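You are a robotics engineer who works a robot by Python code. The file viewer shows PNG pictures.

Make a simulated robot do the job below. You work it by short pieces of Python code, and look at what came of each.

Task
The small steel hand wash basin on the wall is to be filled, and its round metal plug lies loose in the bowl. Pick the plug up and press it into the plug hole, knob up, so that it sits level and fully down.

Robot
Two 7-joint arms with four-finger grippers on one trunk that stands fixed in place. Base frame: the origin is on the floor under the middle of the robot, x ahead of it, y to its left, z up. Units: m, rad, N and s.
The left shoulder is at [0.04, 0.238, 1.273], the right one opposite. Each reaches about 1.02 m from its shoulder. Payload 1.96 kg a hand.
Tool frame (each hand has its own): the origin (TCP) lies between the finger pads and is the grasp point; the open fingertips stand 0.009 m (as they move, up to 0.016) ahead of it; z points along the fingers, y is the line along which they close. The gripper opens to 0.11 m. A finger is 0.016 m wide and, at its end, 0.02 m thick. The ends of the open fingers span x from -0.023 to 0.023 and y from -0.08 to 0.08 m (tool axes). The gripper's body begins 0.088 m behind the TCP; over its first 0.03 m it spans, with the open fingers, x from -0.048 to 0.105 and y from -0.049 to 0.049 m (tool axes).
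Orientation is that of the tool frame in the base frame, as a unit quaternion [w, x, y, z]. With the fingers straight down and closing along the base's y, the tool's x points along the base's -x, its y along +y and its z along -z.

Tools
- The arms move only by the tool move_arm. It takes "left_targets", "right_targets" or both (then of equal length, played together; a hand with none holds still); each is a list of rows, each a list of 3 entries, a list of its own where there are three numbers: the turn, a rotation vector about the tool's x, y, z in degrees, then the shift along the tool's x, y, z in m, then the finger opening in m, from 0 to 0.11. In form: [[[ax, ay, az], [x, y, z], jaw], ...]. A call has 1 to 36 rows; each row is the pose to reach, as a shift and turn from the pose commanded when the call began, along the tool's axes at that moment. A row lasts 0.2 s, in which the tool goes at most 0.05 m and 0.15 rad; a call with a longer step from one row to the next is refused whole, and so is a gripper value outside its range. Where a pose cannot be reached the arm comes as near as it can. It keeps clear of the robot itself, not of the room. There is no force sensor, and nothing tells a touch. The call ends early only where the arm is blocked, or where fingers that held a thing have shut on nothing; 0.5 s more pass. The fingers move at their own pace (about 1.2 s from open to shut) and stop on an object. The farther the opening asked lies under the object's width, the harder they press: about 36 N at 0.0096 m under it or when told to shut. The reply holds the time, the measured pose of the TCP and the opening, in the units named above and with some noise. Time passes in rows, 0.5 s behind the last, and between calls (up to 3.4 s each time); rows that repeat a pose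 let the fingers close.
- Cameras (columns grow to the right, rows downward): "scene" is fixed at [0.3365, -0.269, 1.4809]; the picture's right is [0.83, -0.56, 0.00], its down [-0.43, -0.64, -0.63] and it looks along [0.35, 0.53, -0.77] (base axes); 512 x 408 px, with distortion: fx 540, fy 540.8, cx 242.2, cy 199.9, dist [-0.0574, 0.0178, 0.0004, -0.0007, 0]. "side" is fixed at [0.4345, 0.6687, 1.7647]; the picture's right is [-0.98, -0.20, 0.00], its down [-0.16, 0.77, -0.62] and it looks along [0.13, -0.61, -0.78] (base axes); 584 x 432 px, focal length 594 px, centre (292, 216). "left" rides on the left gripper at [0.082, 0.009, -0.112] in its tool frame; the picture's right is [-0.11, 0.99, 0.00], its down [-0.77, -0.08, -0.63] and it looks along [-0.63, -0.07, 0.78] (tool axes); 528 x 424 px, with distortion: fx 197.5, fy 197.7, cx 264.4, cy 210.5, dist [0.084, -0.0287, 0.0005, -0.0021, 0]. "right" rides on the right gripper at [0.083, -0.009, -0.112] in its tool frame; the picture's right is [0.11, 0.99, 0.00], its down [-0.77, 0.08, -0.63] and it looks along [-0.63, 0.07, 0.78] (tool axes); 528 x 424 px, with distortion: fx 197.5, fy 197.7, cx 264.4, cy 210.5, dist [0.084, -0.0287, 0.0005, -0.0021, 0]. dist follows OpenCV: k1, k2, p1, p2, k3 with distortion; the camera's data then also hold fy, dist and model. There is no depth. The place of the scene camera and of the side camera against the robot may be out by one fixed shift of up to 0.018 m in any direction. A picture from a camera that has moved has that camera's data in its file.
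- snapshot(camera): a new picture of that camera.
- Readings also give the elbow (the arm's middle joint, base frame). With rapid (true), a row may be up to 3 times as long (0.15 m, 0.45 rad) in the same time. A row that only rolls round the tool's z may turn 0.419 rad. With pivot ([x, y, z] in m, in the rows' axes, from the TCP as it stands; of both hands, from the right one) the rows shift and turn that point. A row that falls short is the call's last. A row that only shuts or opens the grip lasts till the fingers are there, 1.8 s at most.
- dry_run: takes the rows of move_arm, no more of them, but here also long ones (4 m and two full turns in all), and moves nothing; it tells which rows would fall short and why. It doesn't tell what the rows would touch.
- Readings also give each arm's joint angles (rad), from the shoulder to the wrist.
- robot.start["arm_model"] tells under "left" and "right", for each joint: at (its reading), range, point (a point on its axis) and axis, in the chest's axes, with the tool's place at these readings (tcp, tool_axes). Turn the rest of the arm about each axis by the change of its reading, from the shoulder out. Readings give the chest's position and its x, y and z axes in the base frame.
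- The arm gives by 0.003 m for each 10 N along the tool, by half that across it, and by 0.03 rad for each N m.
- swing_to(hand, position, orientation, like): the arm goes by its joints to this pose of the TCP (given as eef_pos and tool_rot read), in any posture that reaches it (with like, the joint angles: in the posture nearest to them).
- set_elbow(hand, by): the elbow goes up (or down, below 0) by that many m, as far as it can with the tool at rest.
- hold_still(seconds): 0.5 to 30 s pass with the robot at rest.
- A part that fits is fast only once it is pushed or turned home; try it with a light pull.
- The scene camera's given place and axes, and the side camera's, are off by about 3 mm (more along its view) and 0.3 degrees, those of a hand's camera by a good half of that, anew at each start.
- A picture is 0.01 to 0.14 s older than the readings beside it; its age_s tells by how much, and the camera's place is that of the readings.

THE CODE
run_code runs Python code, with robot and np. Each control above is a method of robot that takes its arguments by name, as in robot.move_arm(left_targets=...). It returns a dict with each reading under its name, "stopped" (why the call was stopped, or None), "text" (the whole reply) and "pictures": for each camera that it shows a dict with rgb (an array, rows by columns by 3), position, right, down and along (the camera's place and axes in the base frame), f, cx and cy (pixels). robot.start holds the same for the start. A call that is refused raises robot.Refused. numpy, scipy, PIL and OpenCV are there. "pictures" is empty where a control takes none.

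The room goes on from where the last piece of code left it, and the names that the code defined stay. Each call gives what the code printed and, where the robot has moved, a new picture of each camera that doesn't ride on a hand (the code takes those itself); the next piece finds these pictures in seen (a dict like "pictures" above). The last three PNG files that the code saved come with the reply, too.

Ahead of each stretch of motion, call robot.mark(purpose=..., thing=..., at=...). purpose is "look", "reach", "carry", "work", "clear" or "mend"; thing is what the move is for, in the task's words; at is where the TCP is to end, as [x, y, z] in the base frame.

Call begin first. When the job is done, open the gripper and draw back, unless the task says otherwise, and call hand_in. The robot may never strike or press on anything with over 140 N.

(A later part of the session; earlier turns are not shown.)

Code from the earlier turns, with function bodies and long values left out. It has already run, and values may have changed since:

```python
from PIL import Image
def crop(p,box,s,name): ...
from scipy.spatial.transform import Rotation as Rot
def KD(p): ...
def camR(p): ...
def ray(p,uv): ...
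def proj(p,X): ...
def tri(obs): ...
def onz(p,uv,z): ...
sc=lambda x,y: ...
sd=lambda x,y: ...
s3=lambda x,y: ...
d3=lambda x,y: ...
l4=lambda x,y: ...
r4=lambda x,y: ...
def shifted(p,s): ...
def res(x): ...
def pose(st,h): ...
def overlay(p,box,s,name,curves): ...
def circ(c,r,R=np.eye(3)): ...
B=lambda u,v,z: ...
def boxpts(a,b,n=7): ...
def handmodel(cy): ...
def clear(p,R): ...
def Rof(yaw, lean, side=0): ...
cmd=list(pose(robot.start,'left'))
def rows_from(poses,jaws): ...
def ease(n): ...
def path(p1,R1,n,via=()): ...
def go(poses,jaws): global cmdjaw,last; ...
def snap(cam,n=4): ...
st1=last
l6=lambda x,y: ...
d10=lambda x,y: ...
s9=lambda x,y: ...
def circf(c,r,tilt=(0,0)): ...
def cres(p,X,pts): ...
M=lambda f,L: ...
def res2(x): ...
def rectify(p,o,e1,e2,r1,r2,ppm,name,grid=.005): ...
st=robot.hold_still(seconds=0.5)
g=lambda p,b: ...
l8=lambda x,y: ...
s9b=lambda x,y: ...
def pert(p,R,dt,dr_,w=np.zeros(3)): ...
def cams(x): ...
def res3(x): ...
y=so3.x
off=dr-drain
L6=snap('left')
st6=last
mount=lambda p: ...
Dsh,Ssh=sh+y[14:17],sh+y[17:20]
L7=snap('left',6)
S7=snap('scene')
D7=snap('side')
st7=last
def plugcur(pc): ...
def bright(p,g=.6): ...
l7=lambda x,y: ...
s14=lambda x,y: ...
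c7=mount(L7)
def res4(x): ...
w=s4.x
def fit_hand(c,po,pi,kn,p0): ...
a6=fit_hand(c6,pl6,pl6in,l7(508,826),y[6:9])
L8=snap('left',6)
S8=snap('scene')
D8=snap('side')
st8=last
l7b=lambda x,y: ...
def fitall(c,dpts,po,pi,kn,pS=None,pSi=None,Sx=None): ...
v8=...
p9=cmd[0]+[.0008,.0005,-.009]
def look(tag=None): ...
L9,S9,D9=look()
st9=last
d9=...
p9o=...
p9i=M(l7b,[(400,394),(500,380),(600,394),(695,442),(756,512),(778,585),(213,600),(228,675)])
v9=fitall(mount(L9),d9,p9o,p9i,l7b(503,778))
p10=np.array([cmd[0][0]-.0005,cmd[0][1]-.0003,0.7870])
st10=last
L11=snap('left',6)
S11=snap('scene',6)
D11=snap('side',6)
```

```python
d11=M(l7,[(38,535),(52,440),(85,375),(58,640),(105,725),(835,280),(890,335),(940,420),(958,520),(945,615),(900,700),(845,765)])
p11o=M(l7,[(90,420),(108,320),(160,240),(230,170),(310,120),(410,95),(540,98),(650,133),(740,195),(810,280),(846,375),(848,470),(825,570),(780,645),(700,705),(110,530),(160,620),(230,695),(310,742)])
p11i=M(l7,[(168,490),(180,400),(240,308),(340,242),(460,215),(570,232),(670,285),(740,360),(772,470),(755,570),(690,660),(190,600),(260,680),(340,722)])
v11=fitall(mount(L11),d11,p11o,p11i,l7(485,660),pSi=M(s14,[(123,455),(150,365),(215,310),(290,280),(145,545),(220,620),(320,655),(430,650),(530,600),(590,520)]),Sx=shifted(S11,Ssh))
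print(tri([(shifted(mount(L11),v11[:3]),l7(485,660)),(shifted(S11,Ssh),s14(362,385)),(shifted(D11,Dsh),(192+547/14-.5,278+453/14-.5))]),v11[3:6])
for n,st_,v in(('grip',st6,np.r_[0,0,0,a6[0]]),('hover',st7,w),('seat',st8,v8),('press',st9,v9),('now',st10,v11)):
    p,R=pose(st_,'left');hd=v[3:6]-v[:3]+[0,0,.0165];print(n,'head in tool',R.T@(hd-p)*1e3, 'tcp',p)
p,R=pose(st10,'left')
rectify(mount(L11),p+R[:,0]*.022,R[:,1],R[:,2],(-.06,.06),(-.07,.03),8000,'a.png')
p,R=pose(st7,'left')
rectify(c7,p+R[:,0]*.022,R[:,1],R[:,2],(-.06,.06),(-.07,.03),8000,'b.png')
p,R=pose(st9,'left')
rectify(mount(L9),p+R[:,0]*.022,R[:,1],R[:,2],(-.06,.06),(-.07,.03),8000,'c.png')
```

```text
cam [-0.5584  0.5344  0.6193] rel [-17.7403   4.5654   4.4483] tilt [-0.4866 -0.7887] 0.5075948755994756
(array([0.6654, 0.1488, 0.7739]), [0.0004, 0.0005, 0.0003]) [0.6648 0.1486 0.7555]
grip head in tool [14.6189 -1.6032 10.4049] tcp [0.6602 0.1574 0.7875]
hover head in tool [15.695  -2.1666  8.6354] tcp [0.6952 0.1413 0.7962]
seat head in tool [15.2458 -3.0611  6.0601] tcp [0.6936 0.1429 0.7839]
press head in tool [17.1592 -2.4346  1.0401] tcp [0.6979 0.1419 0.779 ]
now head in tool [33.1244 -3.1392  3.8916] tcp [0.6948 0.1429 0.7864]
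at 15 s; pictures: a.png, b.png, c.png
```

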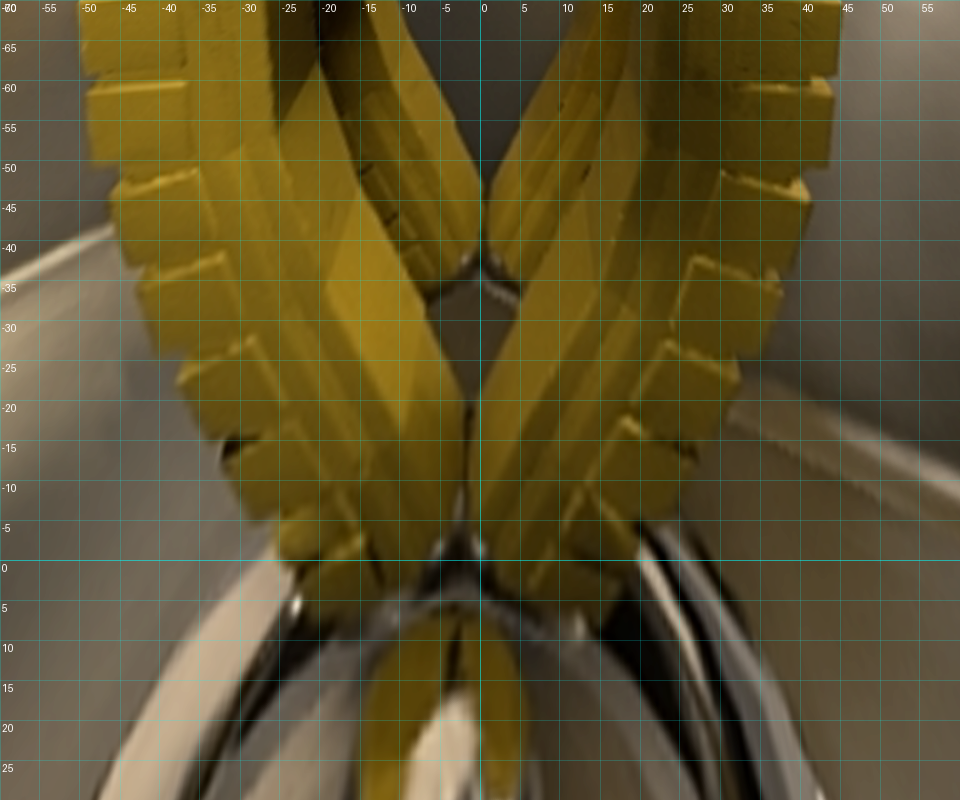

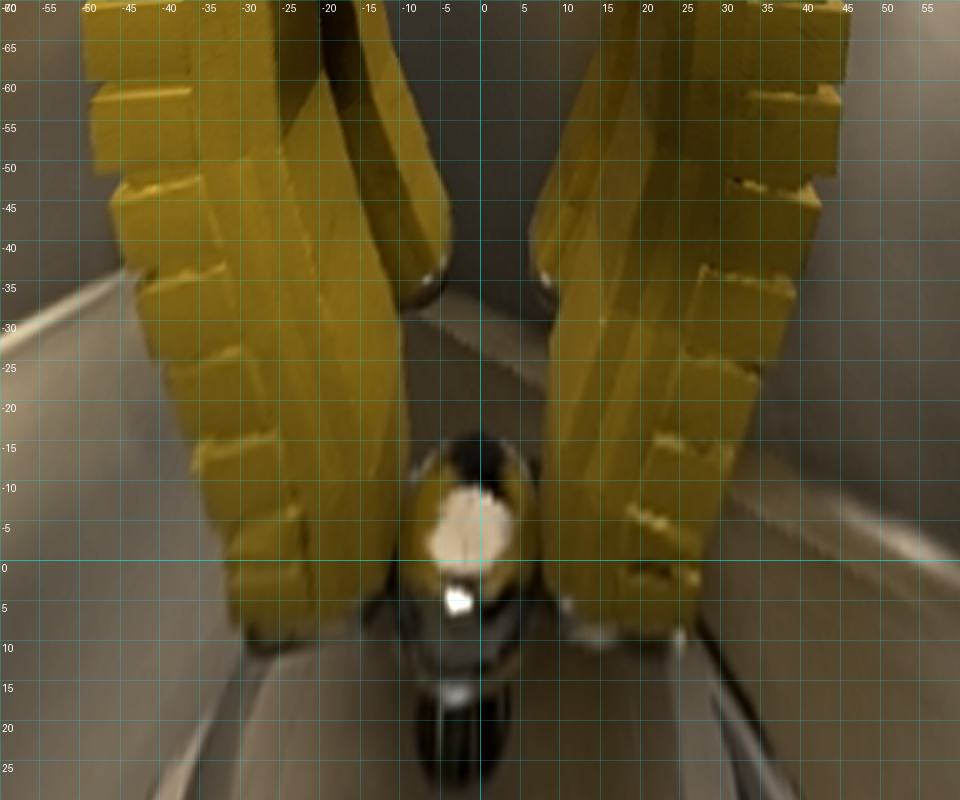

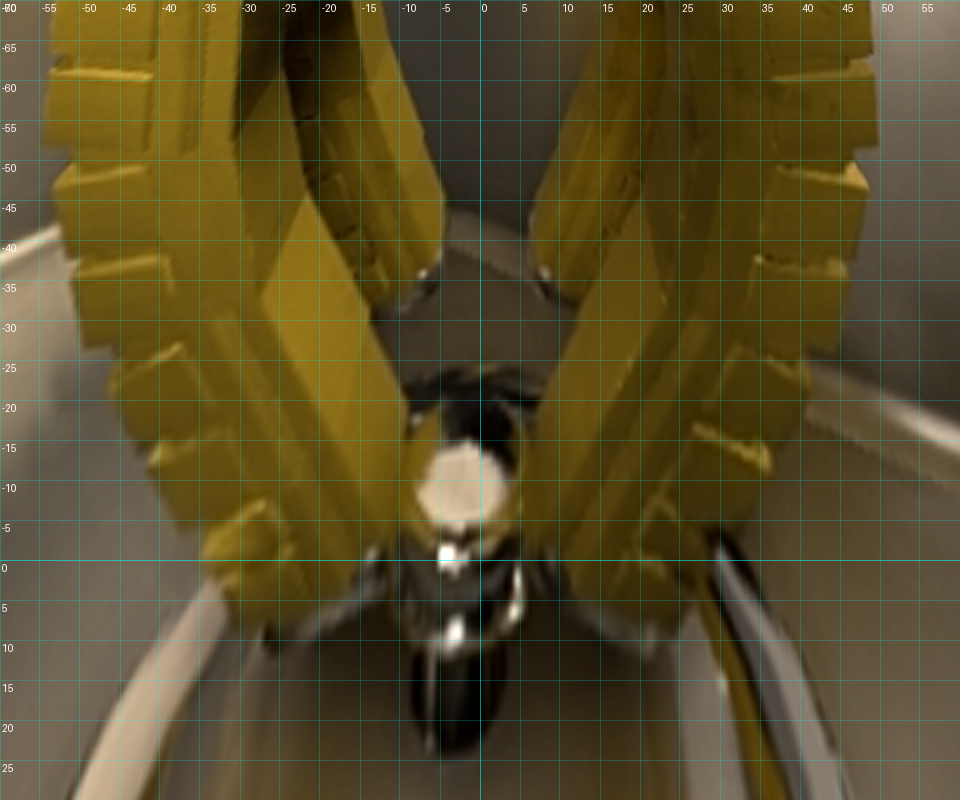

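```python
am=robot.start['arm_model']['left']
def fk(q):
    T=np.eye(4)
    for i in range(7):
        R=Rot.from_rotvec(np.array(am['axis'][i])/np.linalg.norm(am['axis'][i])*(q[i]-am['at'][i])).as_matrix();pt=np.array(am['point'][i])
        A=np.eye(4);A[:3,:3]=R;A[:3,3]=pt-R@pt;T=T@A
    return T[:3,:3]@am['tcp']+T[:3,3],T[:3,:3]@np.array(am['tool_axes']).T
for n,s_ in(('start',robot.start),('pre',st1),('hov',st),('grip',st6),('hover',st7),('seat',st8),('press',st9),('now',st10)):
    p,R=pose(s_,'left');pf,Rf=fk(s_['left_joint angles']);Cx=np.array(s_['chest axes']).T;pf=Cx@pf+s_['chest position']
    print(n,'fk',pf,'meas-fk',(p-pf)*1e3,'tool',R.T@(p-pf)*1e3,Rot.from_matrix(Rf.T@R).as_rotvec(degrees=True),s_['left_joint angles'],s_['chest position'],s_['chest axes'][0])
for n,s_,Lx in(('grip',st6,L6),('hover',st7,L7),('seat',st8,L8),('press',st9,L9),('now',st10,L11)):
    p,R=pose(s_,'left');print(n,R.T@(Lx['position']-p)*1e3)
ims=[np.asarray(Image.fromarray(bright(q)['rgb']).crop((170,120,320,270)).resize((600,600),Image.BICUBIC)) for q in(S7,S8,S9,S11)]
Image.fromarray(np.vstack([np.hstack(ims[:2]),np.hstack(ims[2:])])).save('a.png')
ims=[np.asarray(Image.fromarray(bright(q)['rgb']).crop((170,215,320,365)).resize((600,600),Image.BICUBIC)) for q in(D7,D8,D9,D11)]
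Image.fromarray(np.vstack([np.hstack(ims[:2]),np.hstack(ims[2:])])).save('b.png')
Image.fromarray(np.vstack([np.hstack([bright(q)['rgb'] for q in(L7,L8)]),np.hstack([bright(q)['rgb'] for q in(L9,L11)])])).save('c.png')
```

```text
start fk [0.4903 0.2919 1.0399] meas-fk [-0.7662  2.079   0.0278] tool [ 0.4029  2.1787 -0.032 ] [ 0.0527  0.0658 -0.0611] [1.318, 0.963, -1.253, 2.114, 2.253, -2.157, 2.042] [0.001, -0.0002, 1.2726] [1.0, 0.0, 0.0]
pre fk [0.6483 0.0933 0.8272] meas-fk [-1.866   1.6865 -0.3437] tool [ 2.5045 -0.3515 -0.2199] [-0.0292  0.1553  0.0349] [0.866, 0.38, -1.0, 1.496, 1.47, -1.824, 0.565] [0.001, -0.0003, 1.2726] [1.0, 0.0, 0.0]
hov fk [0.6567 0.15   0.8078] meas-fk [-0.4854 -0.6714  0.6366] tool [-0.2552 -0.8283 -0.5835] [0.0923 0.0364 0.1504] [0.744, 0.483, -0.895, 1.566, 1.299, -1.632, 0.599] [0.001, -0.0002, 1.2726] [1.0, 0.0, 0.0]
grip fk [0.6612 0.1574 0.7848] meas-fk [-0.9654 -0.022   2.7313] tool [-0.2687 -0.6145 -2.8183] [ 0.1187 -0.0013  0.0127] [0.724, 0.476, -0.892, 1.51, 1.265, -1.571, 0.531] [0.0008, -0.0002, 1.2726] [1.0, 0.0001, 0.0002]
hover fk [0.6961 0.1406 0.7959] meas-fk [-0.9165  0.6705  0.2996] tool [ 0.8883  0.395  -0.6591] [-0.0748  0.2934  0.0409] [0.761, 0.375, -0.885, 1.442, 1.117, -1.656, 0.963] [0.0011, -0.0002, 1.2726] [1.0, 0.0, 0.0]
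seat fk [0.6952 0.1405 0.7843] meas-fk [-1.6016  2.4071 -0.439 ] tool [ 2.2174  1.8768 -0.3357] [-0.164   0.0735 -0.1462] [0.759, 0.365, -0.888, 1.407, 1.122, -1.644, 0.942] [0.0007, -0.0002, 1.2726] [1.0, 0.0001, 0.0002]
press fk [0.6986 0.1409 0.7787] meas-fk [-0.7058  1.0131  0.2854] tool [ 0.7958  0.7834 -0.5991] [-0.1318 -0.0213 -0.0888] [0.757, 0.36, -0.888, 1.386, 1.107, -1.618, 0.925] [0.0007, -0.0004, 1.2726] [1.0, 0.0, 0.0003]
now fk [0.6945 0.1414 0.786 ] meas-fk [0.2758 1.5111 0.4292] tool [-0.0054  1.5289 -0.4542] [-0.0126 -0.0847  0.0211] [0.759, 0.368, -0.887, 1.414, 1.126, -1.651, 0.948] [0.001, -0.0002, 1.2726] [1.0, 0.0001, 0.0]
grip [  81.344     8.6693 -109.4863]
hover [  82.4875    8.3355 -110.8716]
seat [  80.9383    7.5584 -113.2877]
press [  82.2685    8.3051 -112.0967]
now [  81.6583    7.3314 -111.5917]
at 15 s; pictures: a.png, b.png, c.png
```

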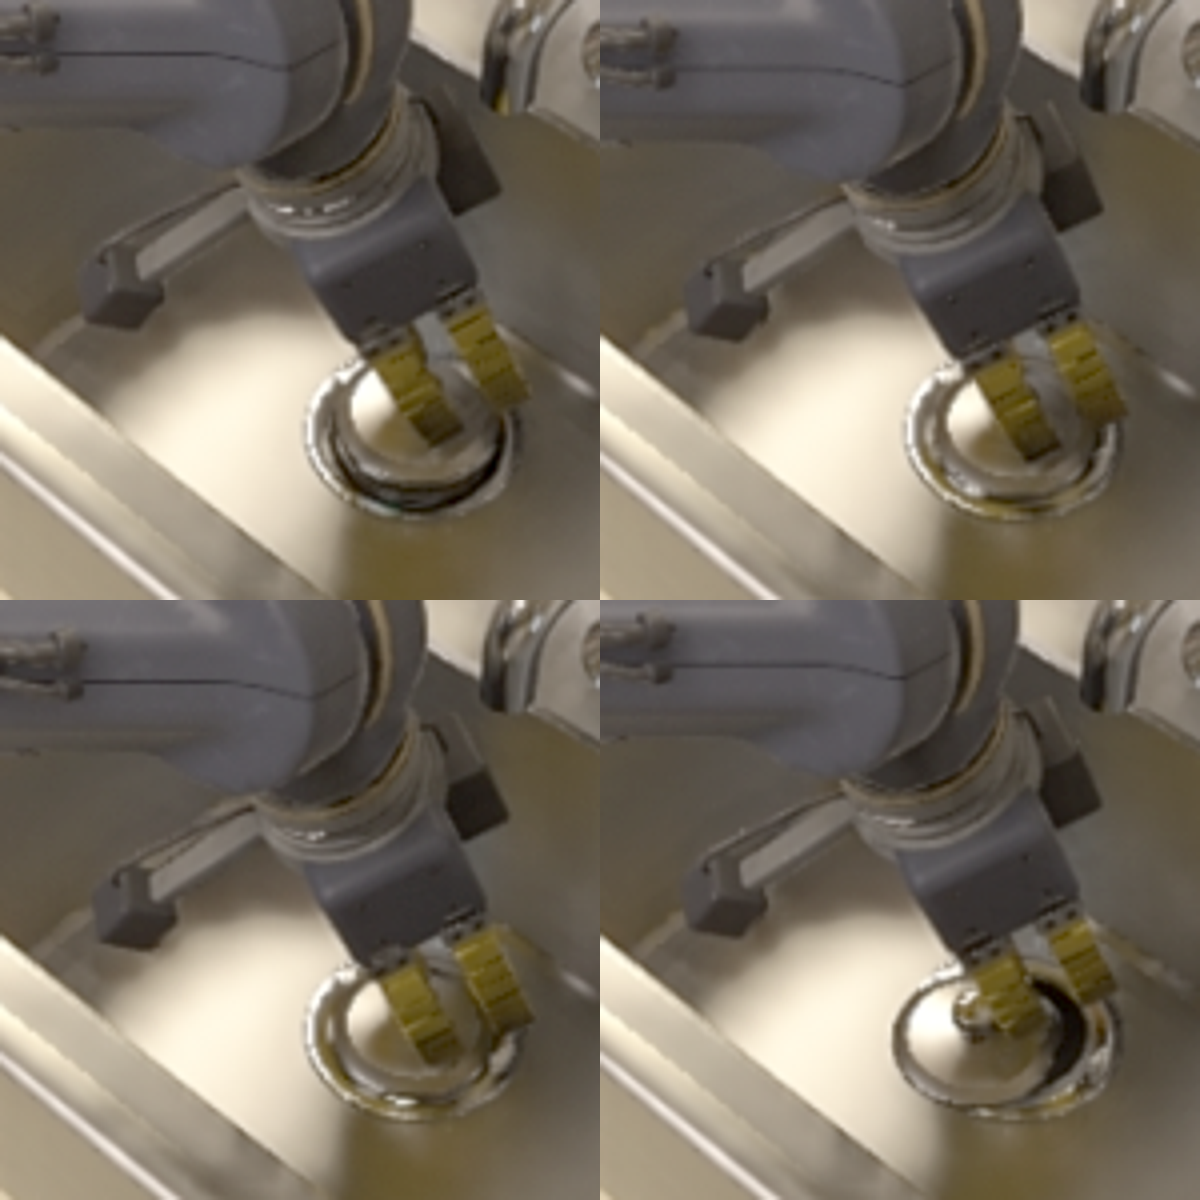

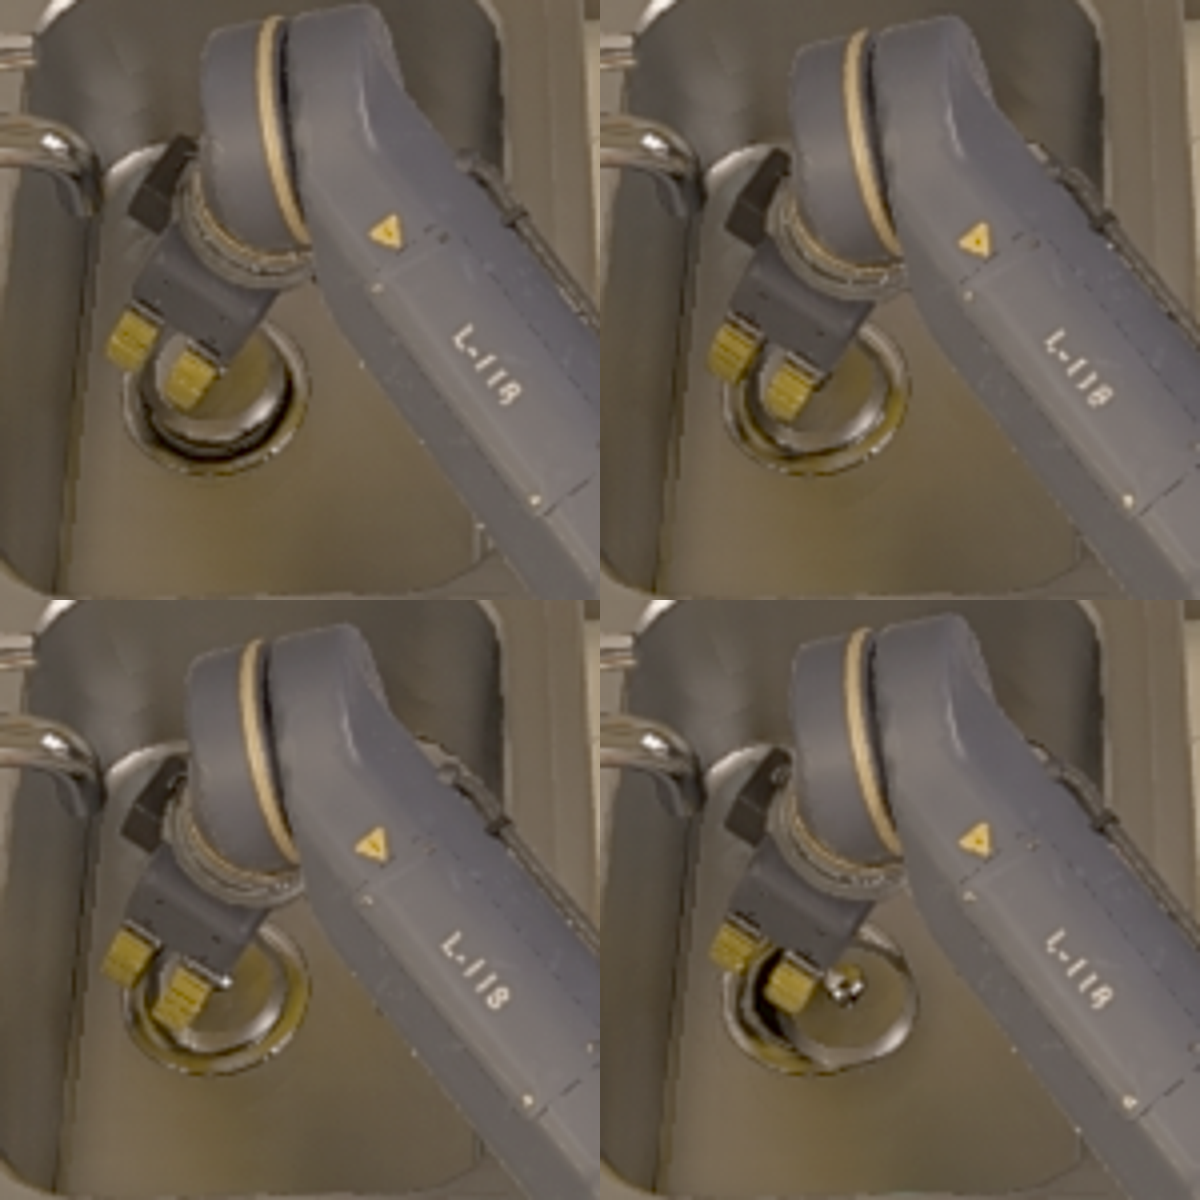

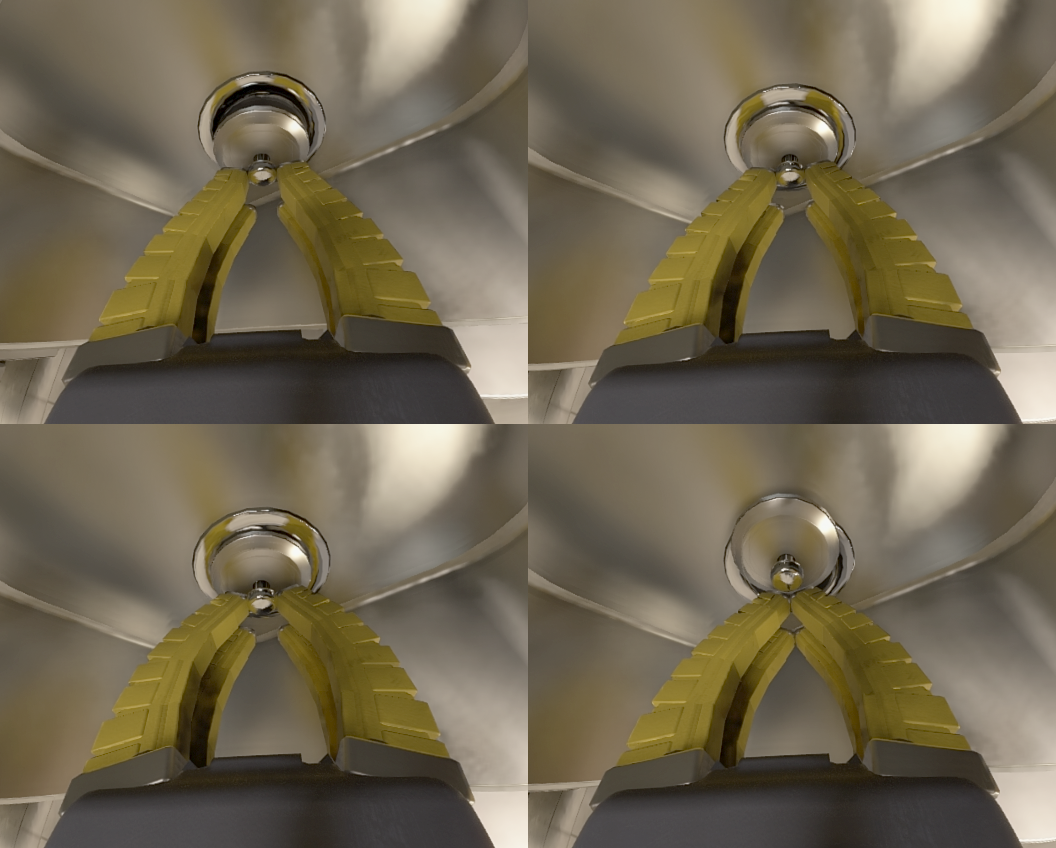

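```python
def best(s_,Lx):
    p,R=pose(s_,'left');pf,Rf=fk(s_['left_joint angles']);pf=pf+s_['chest position']+[-.0008,.0011,.0003]
    pcam=Lx['position']-R@[.0817,.0083,-.1117]
    return (p+2*pf+2*pcam)/5,R
ims=[]
for s_,Lx,Dx,v in((st7,L7,D7,w),(st8,L8,D8,v8),(st9,L9,D9,v9),(st10,L11,D11,v11)):
    p,R=best(s_,Lx);cDx=shifted(Dx,Dsh)
    hd=v[3:6]+[0,0,.0165];print('head tool',R.T@(hd-p)*1e3,'view',R.T@ray(cDx,proj(cDx,hd)[0])[1])
    vd=ray(cDx,proj(cDx,hd)[0])[1];e2=np.cross(vd,R[:,0]);e2/=np.linalg.norm(e2)
    rectify(cDx,p+R@[0,.02,-.02],R[:,0],e2,(-.035,.075),(-.05,.05),5400,'t.png');ims.append(np.asarray(Image.open('t.png')))
Image.fromarray(np.vstack([np.hstack(ims[:2]),np.hstack(ims[2:])])).save('a.png')
p,R=best(st10,L11)
fing=[(p+np.array([[sx*xx,sy*yy,zz] for yy,zz in((.047,-.085),(.047,-.06),(.04,-.03),(.03,-.005),(.02,.008),(.012,.013))])@R.T,'magenta') for sx in(1,-1) for sy in(1,-1) for xx in(.007,.023)]
overlay(bright(shifted(S11,Ssh)),(238,185,308,255),14,'b.png',fing+plugcur(v11[3:6]));overlay(bright(shifted(D11,Dsh)),(192,278,257,343),14,'c.png',fing+plugcur(v11[3:6]))
```

```text
head tool [16.0042 -2.5822  7.7778] view [-0.0051 -0.3947  0.9188]
head tool [15.7143 -2.1445  7.3874] view [-0.0157 -0.3878  0.9216]
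head tool [16.55   -2.7291  1.3456] view [-0.0097 -0.3866  0.9222]
head tool [33.2191 -2.0897  3.1055] view [ 0.0002 -0.3873  0.9219]
at 15 s; pictures: a.png, b.png, c.png
```

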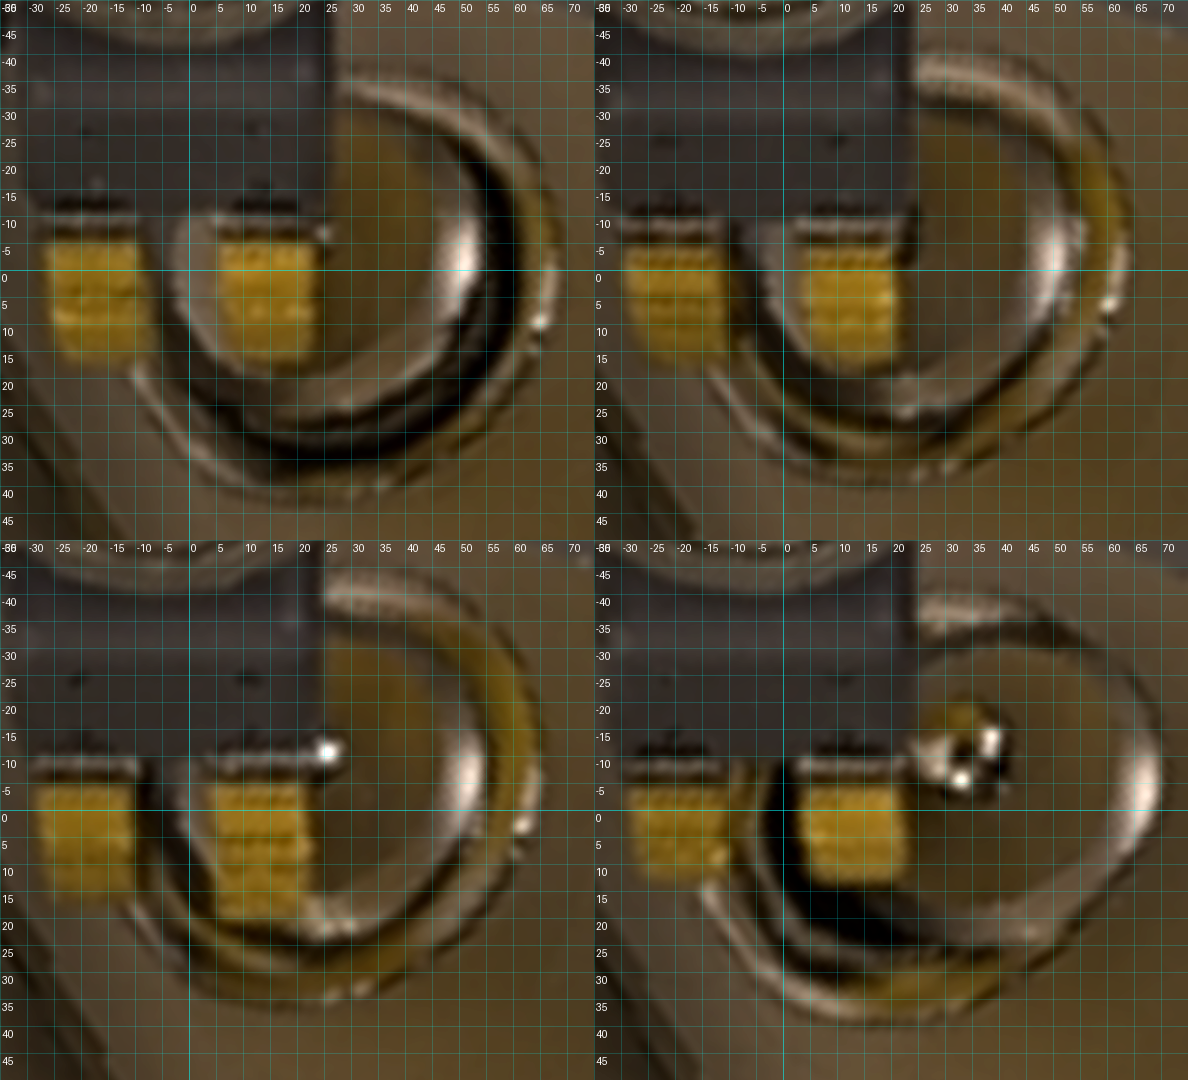

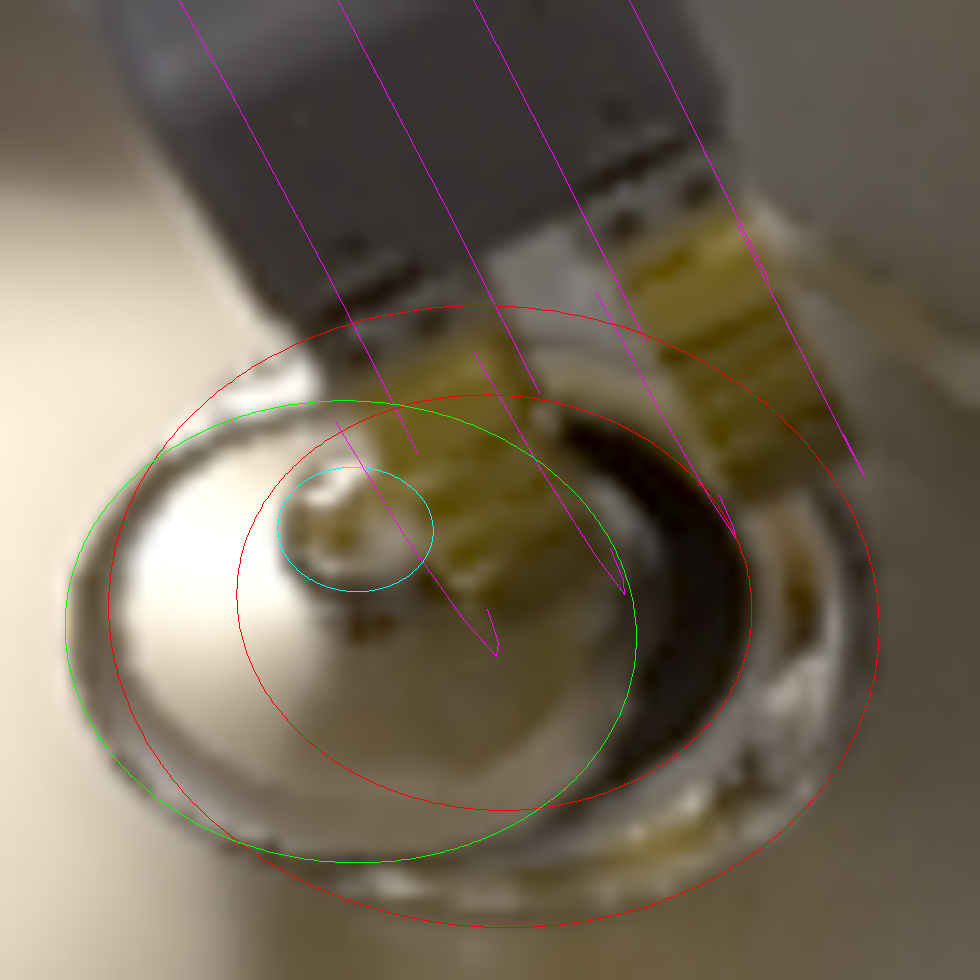

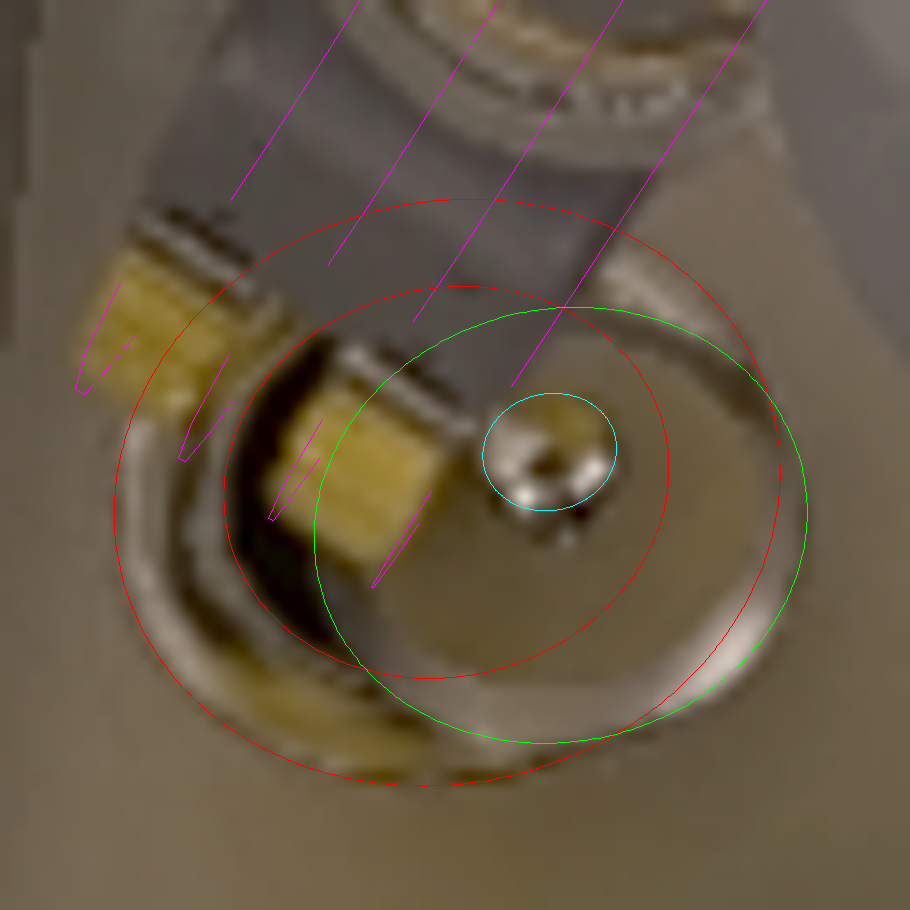

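```python
head=v11[3:6]+[0,0,.0165];ht=np.array([.0123,-.0023,.0042])
pb,Rb=best(st10,L11);print(pb-cmd[0])
for yaw in(-16,-20,-24,-28,-32):
    R=Rof(yaw,20);b=R@[-.002,0,0]
    print(yaw,'pick',np.round(clear(head-R@ht-off+b,R),3),'lift',np.round(clear(head-R@ht-off+b+[0,0,.03],R),3),'hover',np.round(clear(y[:3]+[0,0,.029]-R@ht-off+b,R),3),'seat',np.round(clear(y[:3]+[0,0,.021]-R@ht-off+b,R),3))
```

```text
[-0.0005 -0.0006 -0.0001]
-16 pick [0.028 0.008] lift [0.02  0.015] hover [0.008 0.025] seat [0.011 0.025]
-20 pick [0.027 0.013] lift [0.019 0.019] hover [0.007 0.029] seat [0.01  0.029]
-24 pick [0.025 0.018] lift [0.017 0.023] hover [0.005 0.029] seat [0.008 0.029]
-28 pick [0.023 0.024] lift [0.015 0.028] hover [0.003 0.028] seat [0.006 0.028]
-32 pick [0.022 0.03 ] lift [0.014 0.034] hover [0.002 0.027] seat [0.004 0.027]
at 15 s; pictures: none, as the robot has not moved
```

```python
Rg2=Rof(-25,22);pg2=head-Rg2@ht-np.array([.0008,-.0006,0])
ps=path(pg2,Rg2,6,via=[pg2+[0,0,.007]])
print([np.round(clear(p-off,R),3) for p,R in ps],pg2)
robot.mark(purpose='mend',thing='plug',at=pg2.tolist())
go([tuple(cmd)]+ps+[ps[-1]],[.038]*7+[.012])
L12,S12,D12=look();st12=last
def sidecheck(s_,Lx,Dx,hd,name):
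    p,R=best(s_,Lx);cDx=shifted(Dx,Dsh);vd=ray(cDx,proj(cDx,hd)[0])[1]
    print('best-cmd',(p-cmd[0])*1e3,'head tool',R.T@(hd-p)*1e3,'view',R.T@vd)
    fing=[(p+np.array([[sx*xx,sy*yy,zz] for yy,zz in((.047,-.085),(.047,-.06),(.042,-.03),(.032,-.005),(.028,.008),(.012,.013))])@R.T,'magenta') for sx in(1,-1) for sy in(1,) for xx in(.007,.023)]
    overlay(bright(cDx),(192,278,257,343),14,name,fing+plugcur(hd-[0,0,.0165]))
sidecheck(st12,L12,D12,head,'c.png')
```

```text
[array([0.012, 0.022]), array([0.019, 0.018]), array([0.025, 0.015]), array([0.029, 0.013]), array([0.031, 0.014]), array([0.032, 0.015])] [0.6738 0.1472 0.7805]
stopped None meas [0.6725 0.1457 0.7814] err mm [-1.3483 -1.4548  0.9284] rot err deg [ 0.0495  0.014  -0.0627] jaw 0.0188 elbow [0.3272, 0.3998, 0.9729]
best-cmd [-1.1052 -0.6214  1.3501] head tool [11.2077 -1.491   6.1015] view [-0.023  -0.3326  0.9428]
at 18 s; pictures: scene, side, a.png, b.png, c.png
```

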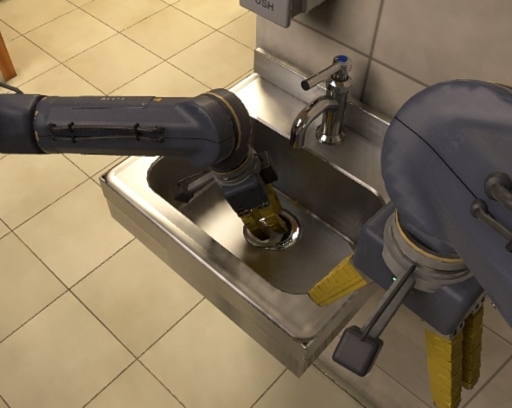

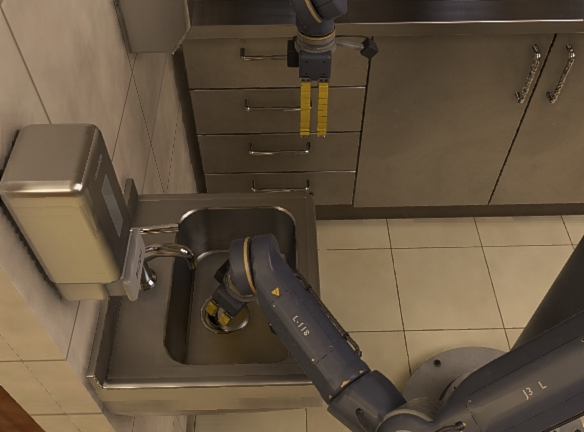

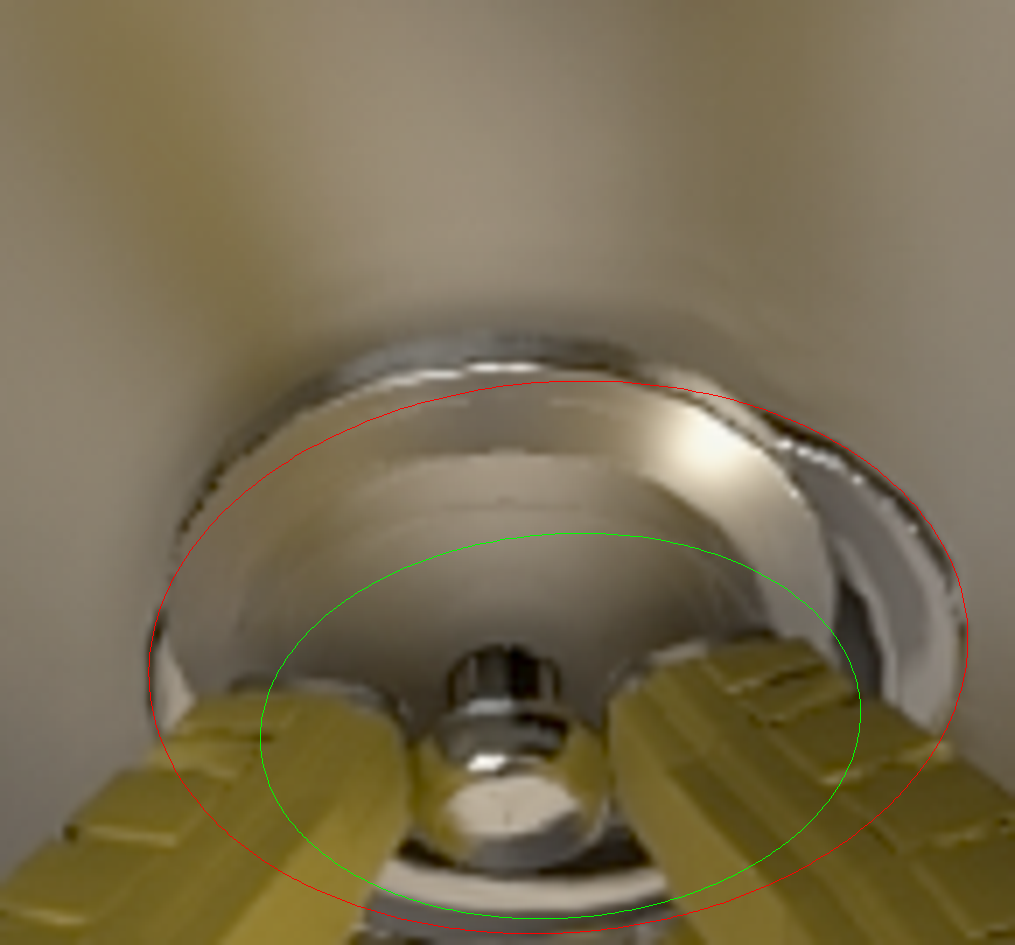

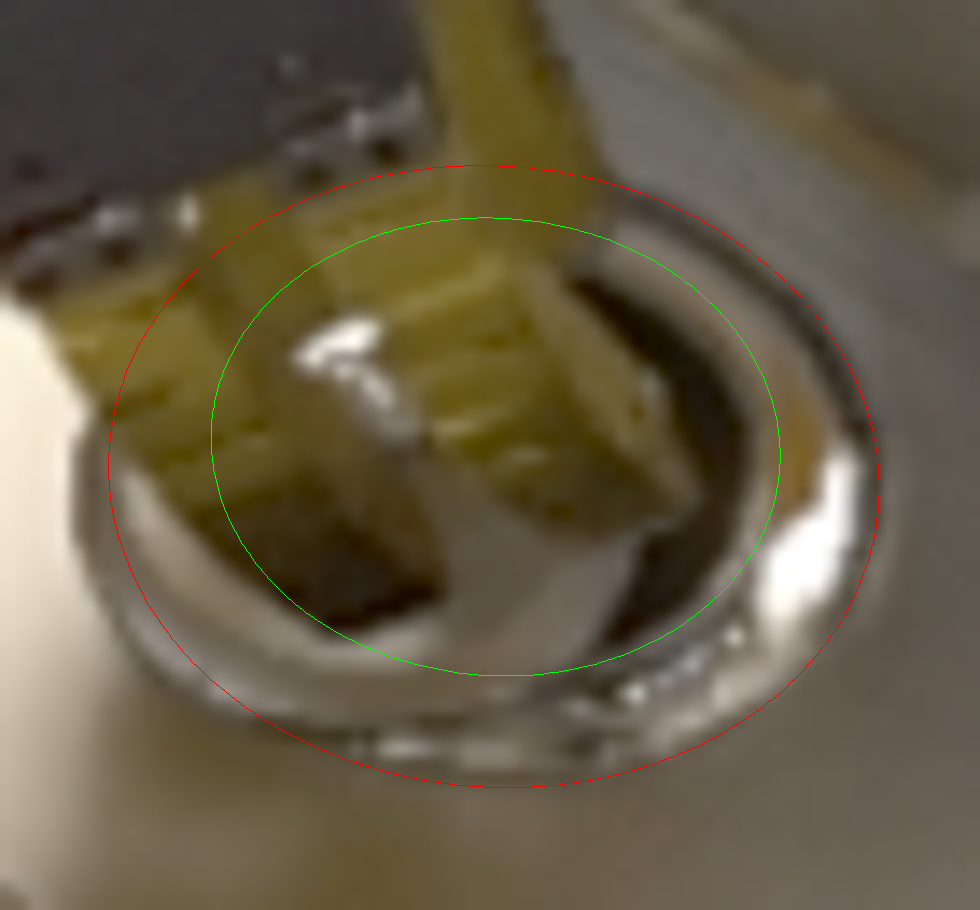

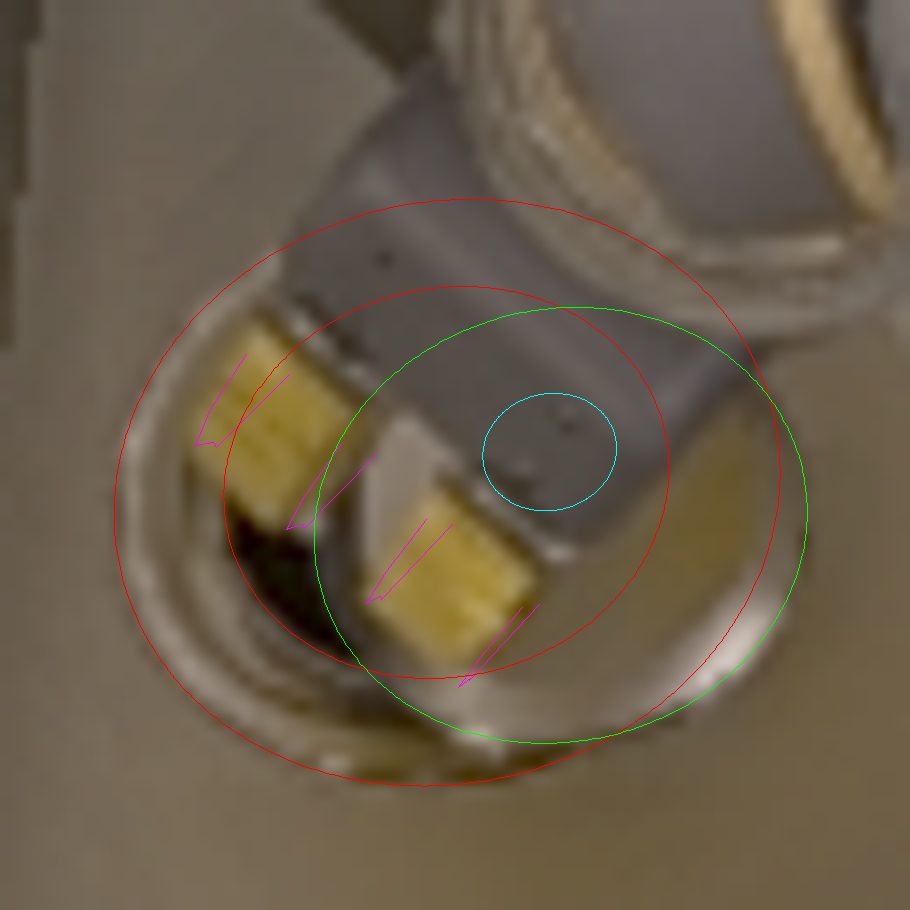

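```python
pb,Rb=best(st12,L12);plug_t=Rg2.T@(v11[3:6]-pb)
Rd=Rof(-16,21.5)
ph3=y[:3]+[0,0,.0045+.006]-Rd@plug_t-np.array([.0005,-.0005,.0005])
ps=path(ph3,Rd,10,via=[cmd[0]+[-.004,0,.055],ph3+[-.004,0,.018]])
for p,R in ps: print(np.round(clear(p-off+R@[-.002,0,0],R),3),(p+R@plug_t-y[:3])*1e3)
robot.mark(purpose='mend',thing='plug',at=(ph3-[0,0,.006]).tolist())
go(ps,.012)
L13,S13,D13=look();st13=last
pb,Rb=best(st13,L13);print((pb+Rd@plug_t-y[:3])*1e3)
sidecheck(st13,L13,D13,pb+Rd@plug_t+[0,0,.0165],'c.png')
```

```text
[0.028 0.016] [-16.9385   5.146    7.522 ]
[0.025 0.015] [-17.308    4.9595  17.6116]
[0.022 0.015] [-16.7933   4.5151  27.8136]
[0.02  0.018] [-14.8341   3.7801  33.7902]
[0.017 0.019] [-11.5914   2.8523  33.9241]
[0.014 0.019] [-7.8188  1.923  29.2611]
[0.013 0.019] [-4.4383  1.1837 22.371 ]
[0.013 0.02 ] [-2.0812  0.734  15.8939]
[0.014 0.02 ] [-0.8549  0.5428 11.5365]
[0.014 0.02 ] [-0.5  0.5 10. ]
stopped None meas [0.6909 0.1427 0.7881] err mm [ 0.4669 -0.9782  0.7984] rot err deg [ 0.0337  0.0782 -0.1427] jaw 0.0188 elbow [0.3385, 0.3783, 0.9776]
[-0.1172  0.1097 10.8946]
best-cmd [ 0.3828 -0.3903  0.8946] head tool [11.3344 -1.498   6.0597] view [ 0.0033 -0.3855  0.9227]
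at 20 s; pictures: scene, side, a.png, b.png, c.png
```

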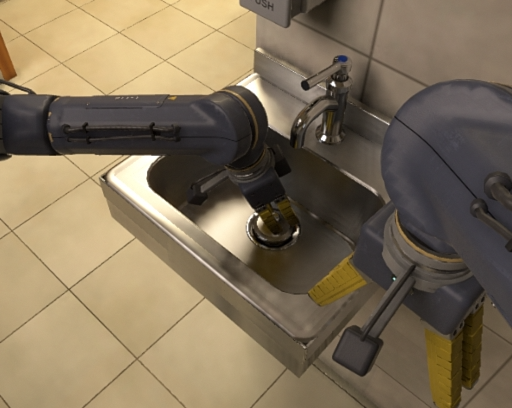

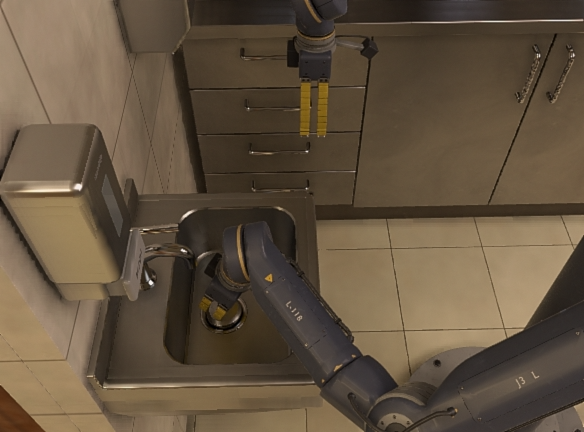

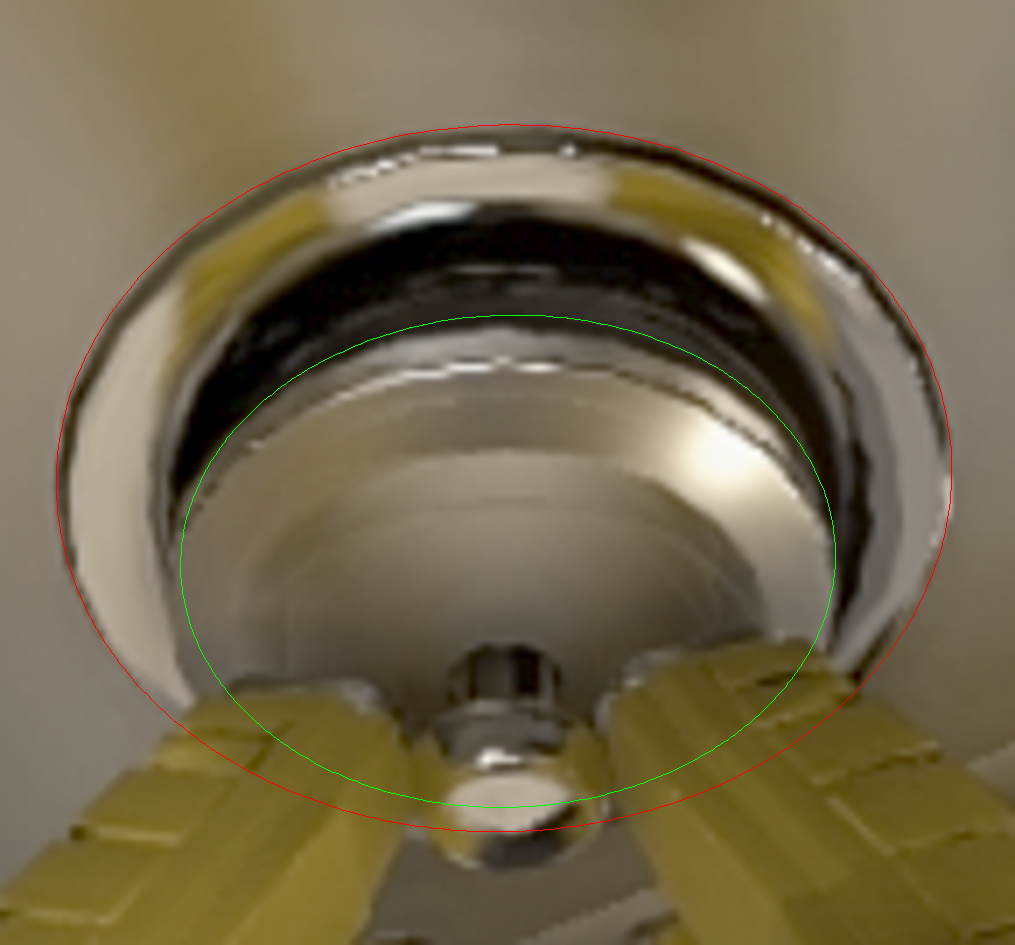

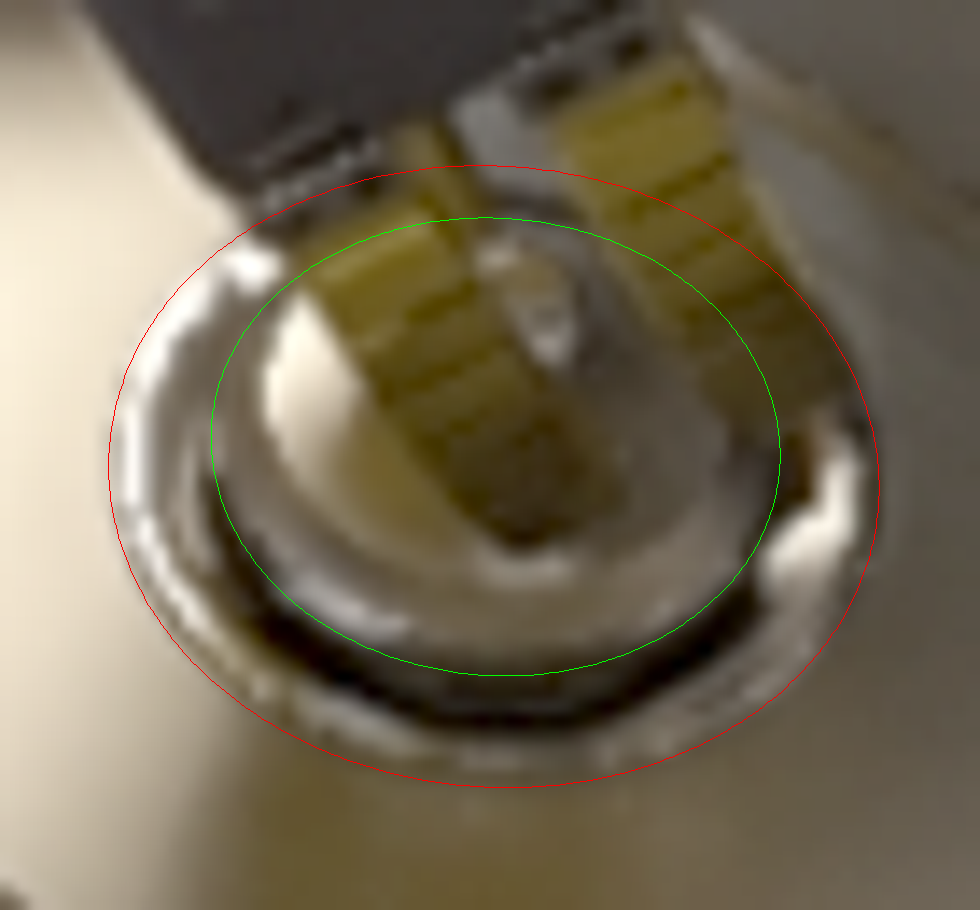

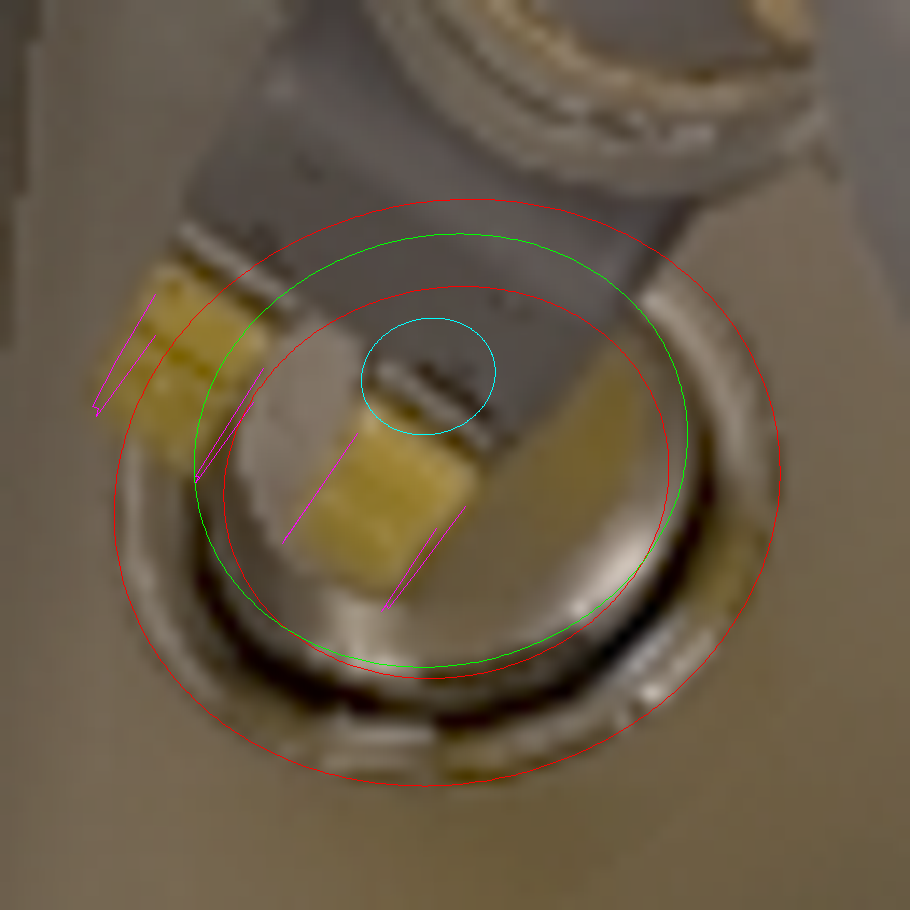

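```python
d13=M(l7b,[(56,495),(70,400),(115,320),(192,235),(305,168),(420,134),(540,126),(672,148),(790,205),(880,288),(935,382),(951,478),(936,572),(893,652),(75,590),(122,675)])
p13o=M(l7b,[(167,610),(180,550),(212,493),(265,438),(343,390),(420,366),(500,358),(600,366),(690,398),(765,452),(815,525),(834,605),(180,680)])
p13i=M(l7b,[(400,462),(500,449),(600,462),(690,505),(745,570),(765,630),(235,655)])
v13=fitall(mount(L13),d13,p13o,p13i,l7b(508,810))
v13=fitall(mount(L13),d13,p13o,p13i,l7b(508,810),pSi=M(s14,[(262,390),(280,320),(285,480),(350,548),(440,585),(560,588),(670,545)]),Sx=shifted(S13,Ssh))
ims=[]
for s_,Lx,Dx,v in((st7,L7,D7,w),(st8,L8,D8,v8),(st12,L12,D12,v11),(st13,L13,D13,v13)):
    p,R=best(s_,Lx);cDx=shifted(Dx,Dsh)
    hd=v[3:6]+[0,0,.0165];print('head tool',R.T@(hd-p)*1e3,'view',R.T@ray(cDx,proj(cDx,hd)[0])[1])
    vd=ray(cDx,proj(cDx,hd)[0])[1];e2=np.cross(vd,R[:,0]);e2/=np.linalg.norm(e2)
    rectify(cDx,p+R@[0,.02,-.02],R[:,0],e2,(-.035,.075),(-.05,.05),5400,'t.png');ims.append(np.asarray(Image.open('t.png')))
Image.fromarray(np.vstack([np.hstack(ims[:2]),np.hstack(ims[2:])])).save('a.png')
```

```text
cam [-0.0564  0.0266 -0.3771] rel [ 0.4567 -1.1315 11.7786] tilt [-2.2056 -5.8373] 0.31709132736605933
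cam [-0.1356  0.0478 -0.2822] rel [-0.0421 -0.9332 11.5525] tilt [-1.143  -4.0379] 0.3883407626501598
head tool [16.0042 -2.5822  7.7778] view [-0.0051 -0.3947  0.9188]
head tool [15.7143 -2.1445  7.3874] view [-0.0157 -0.3878  0.9216]
head tool [11.2077 -1.491   6.1015] view [-0.023  -0.3326  0.9428]
head tool [10.757  -2.4788  5.5793] view [ 0.0028 -0.3864  0.9223]
at 20 s; pictures: t.png, a.png
```

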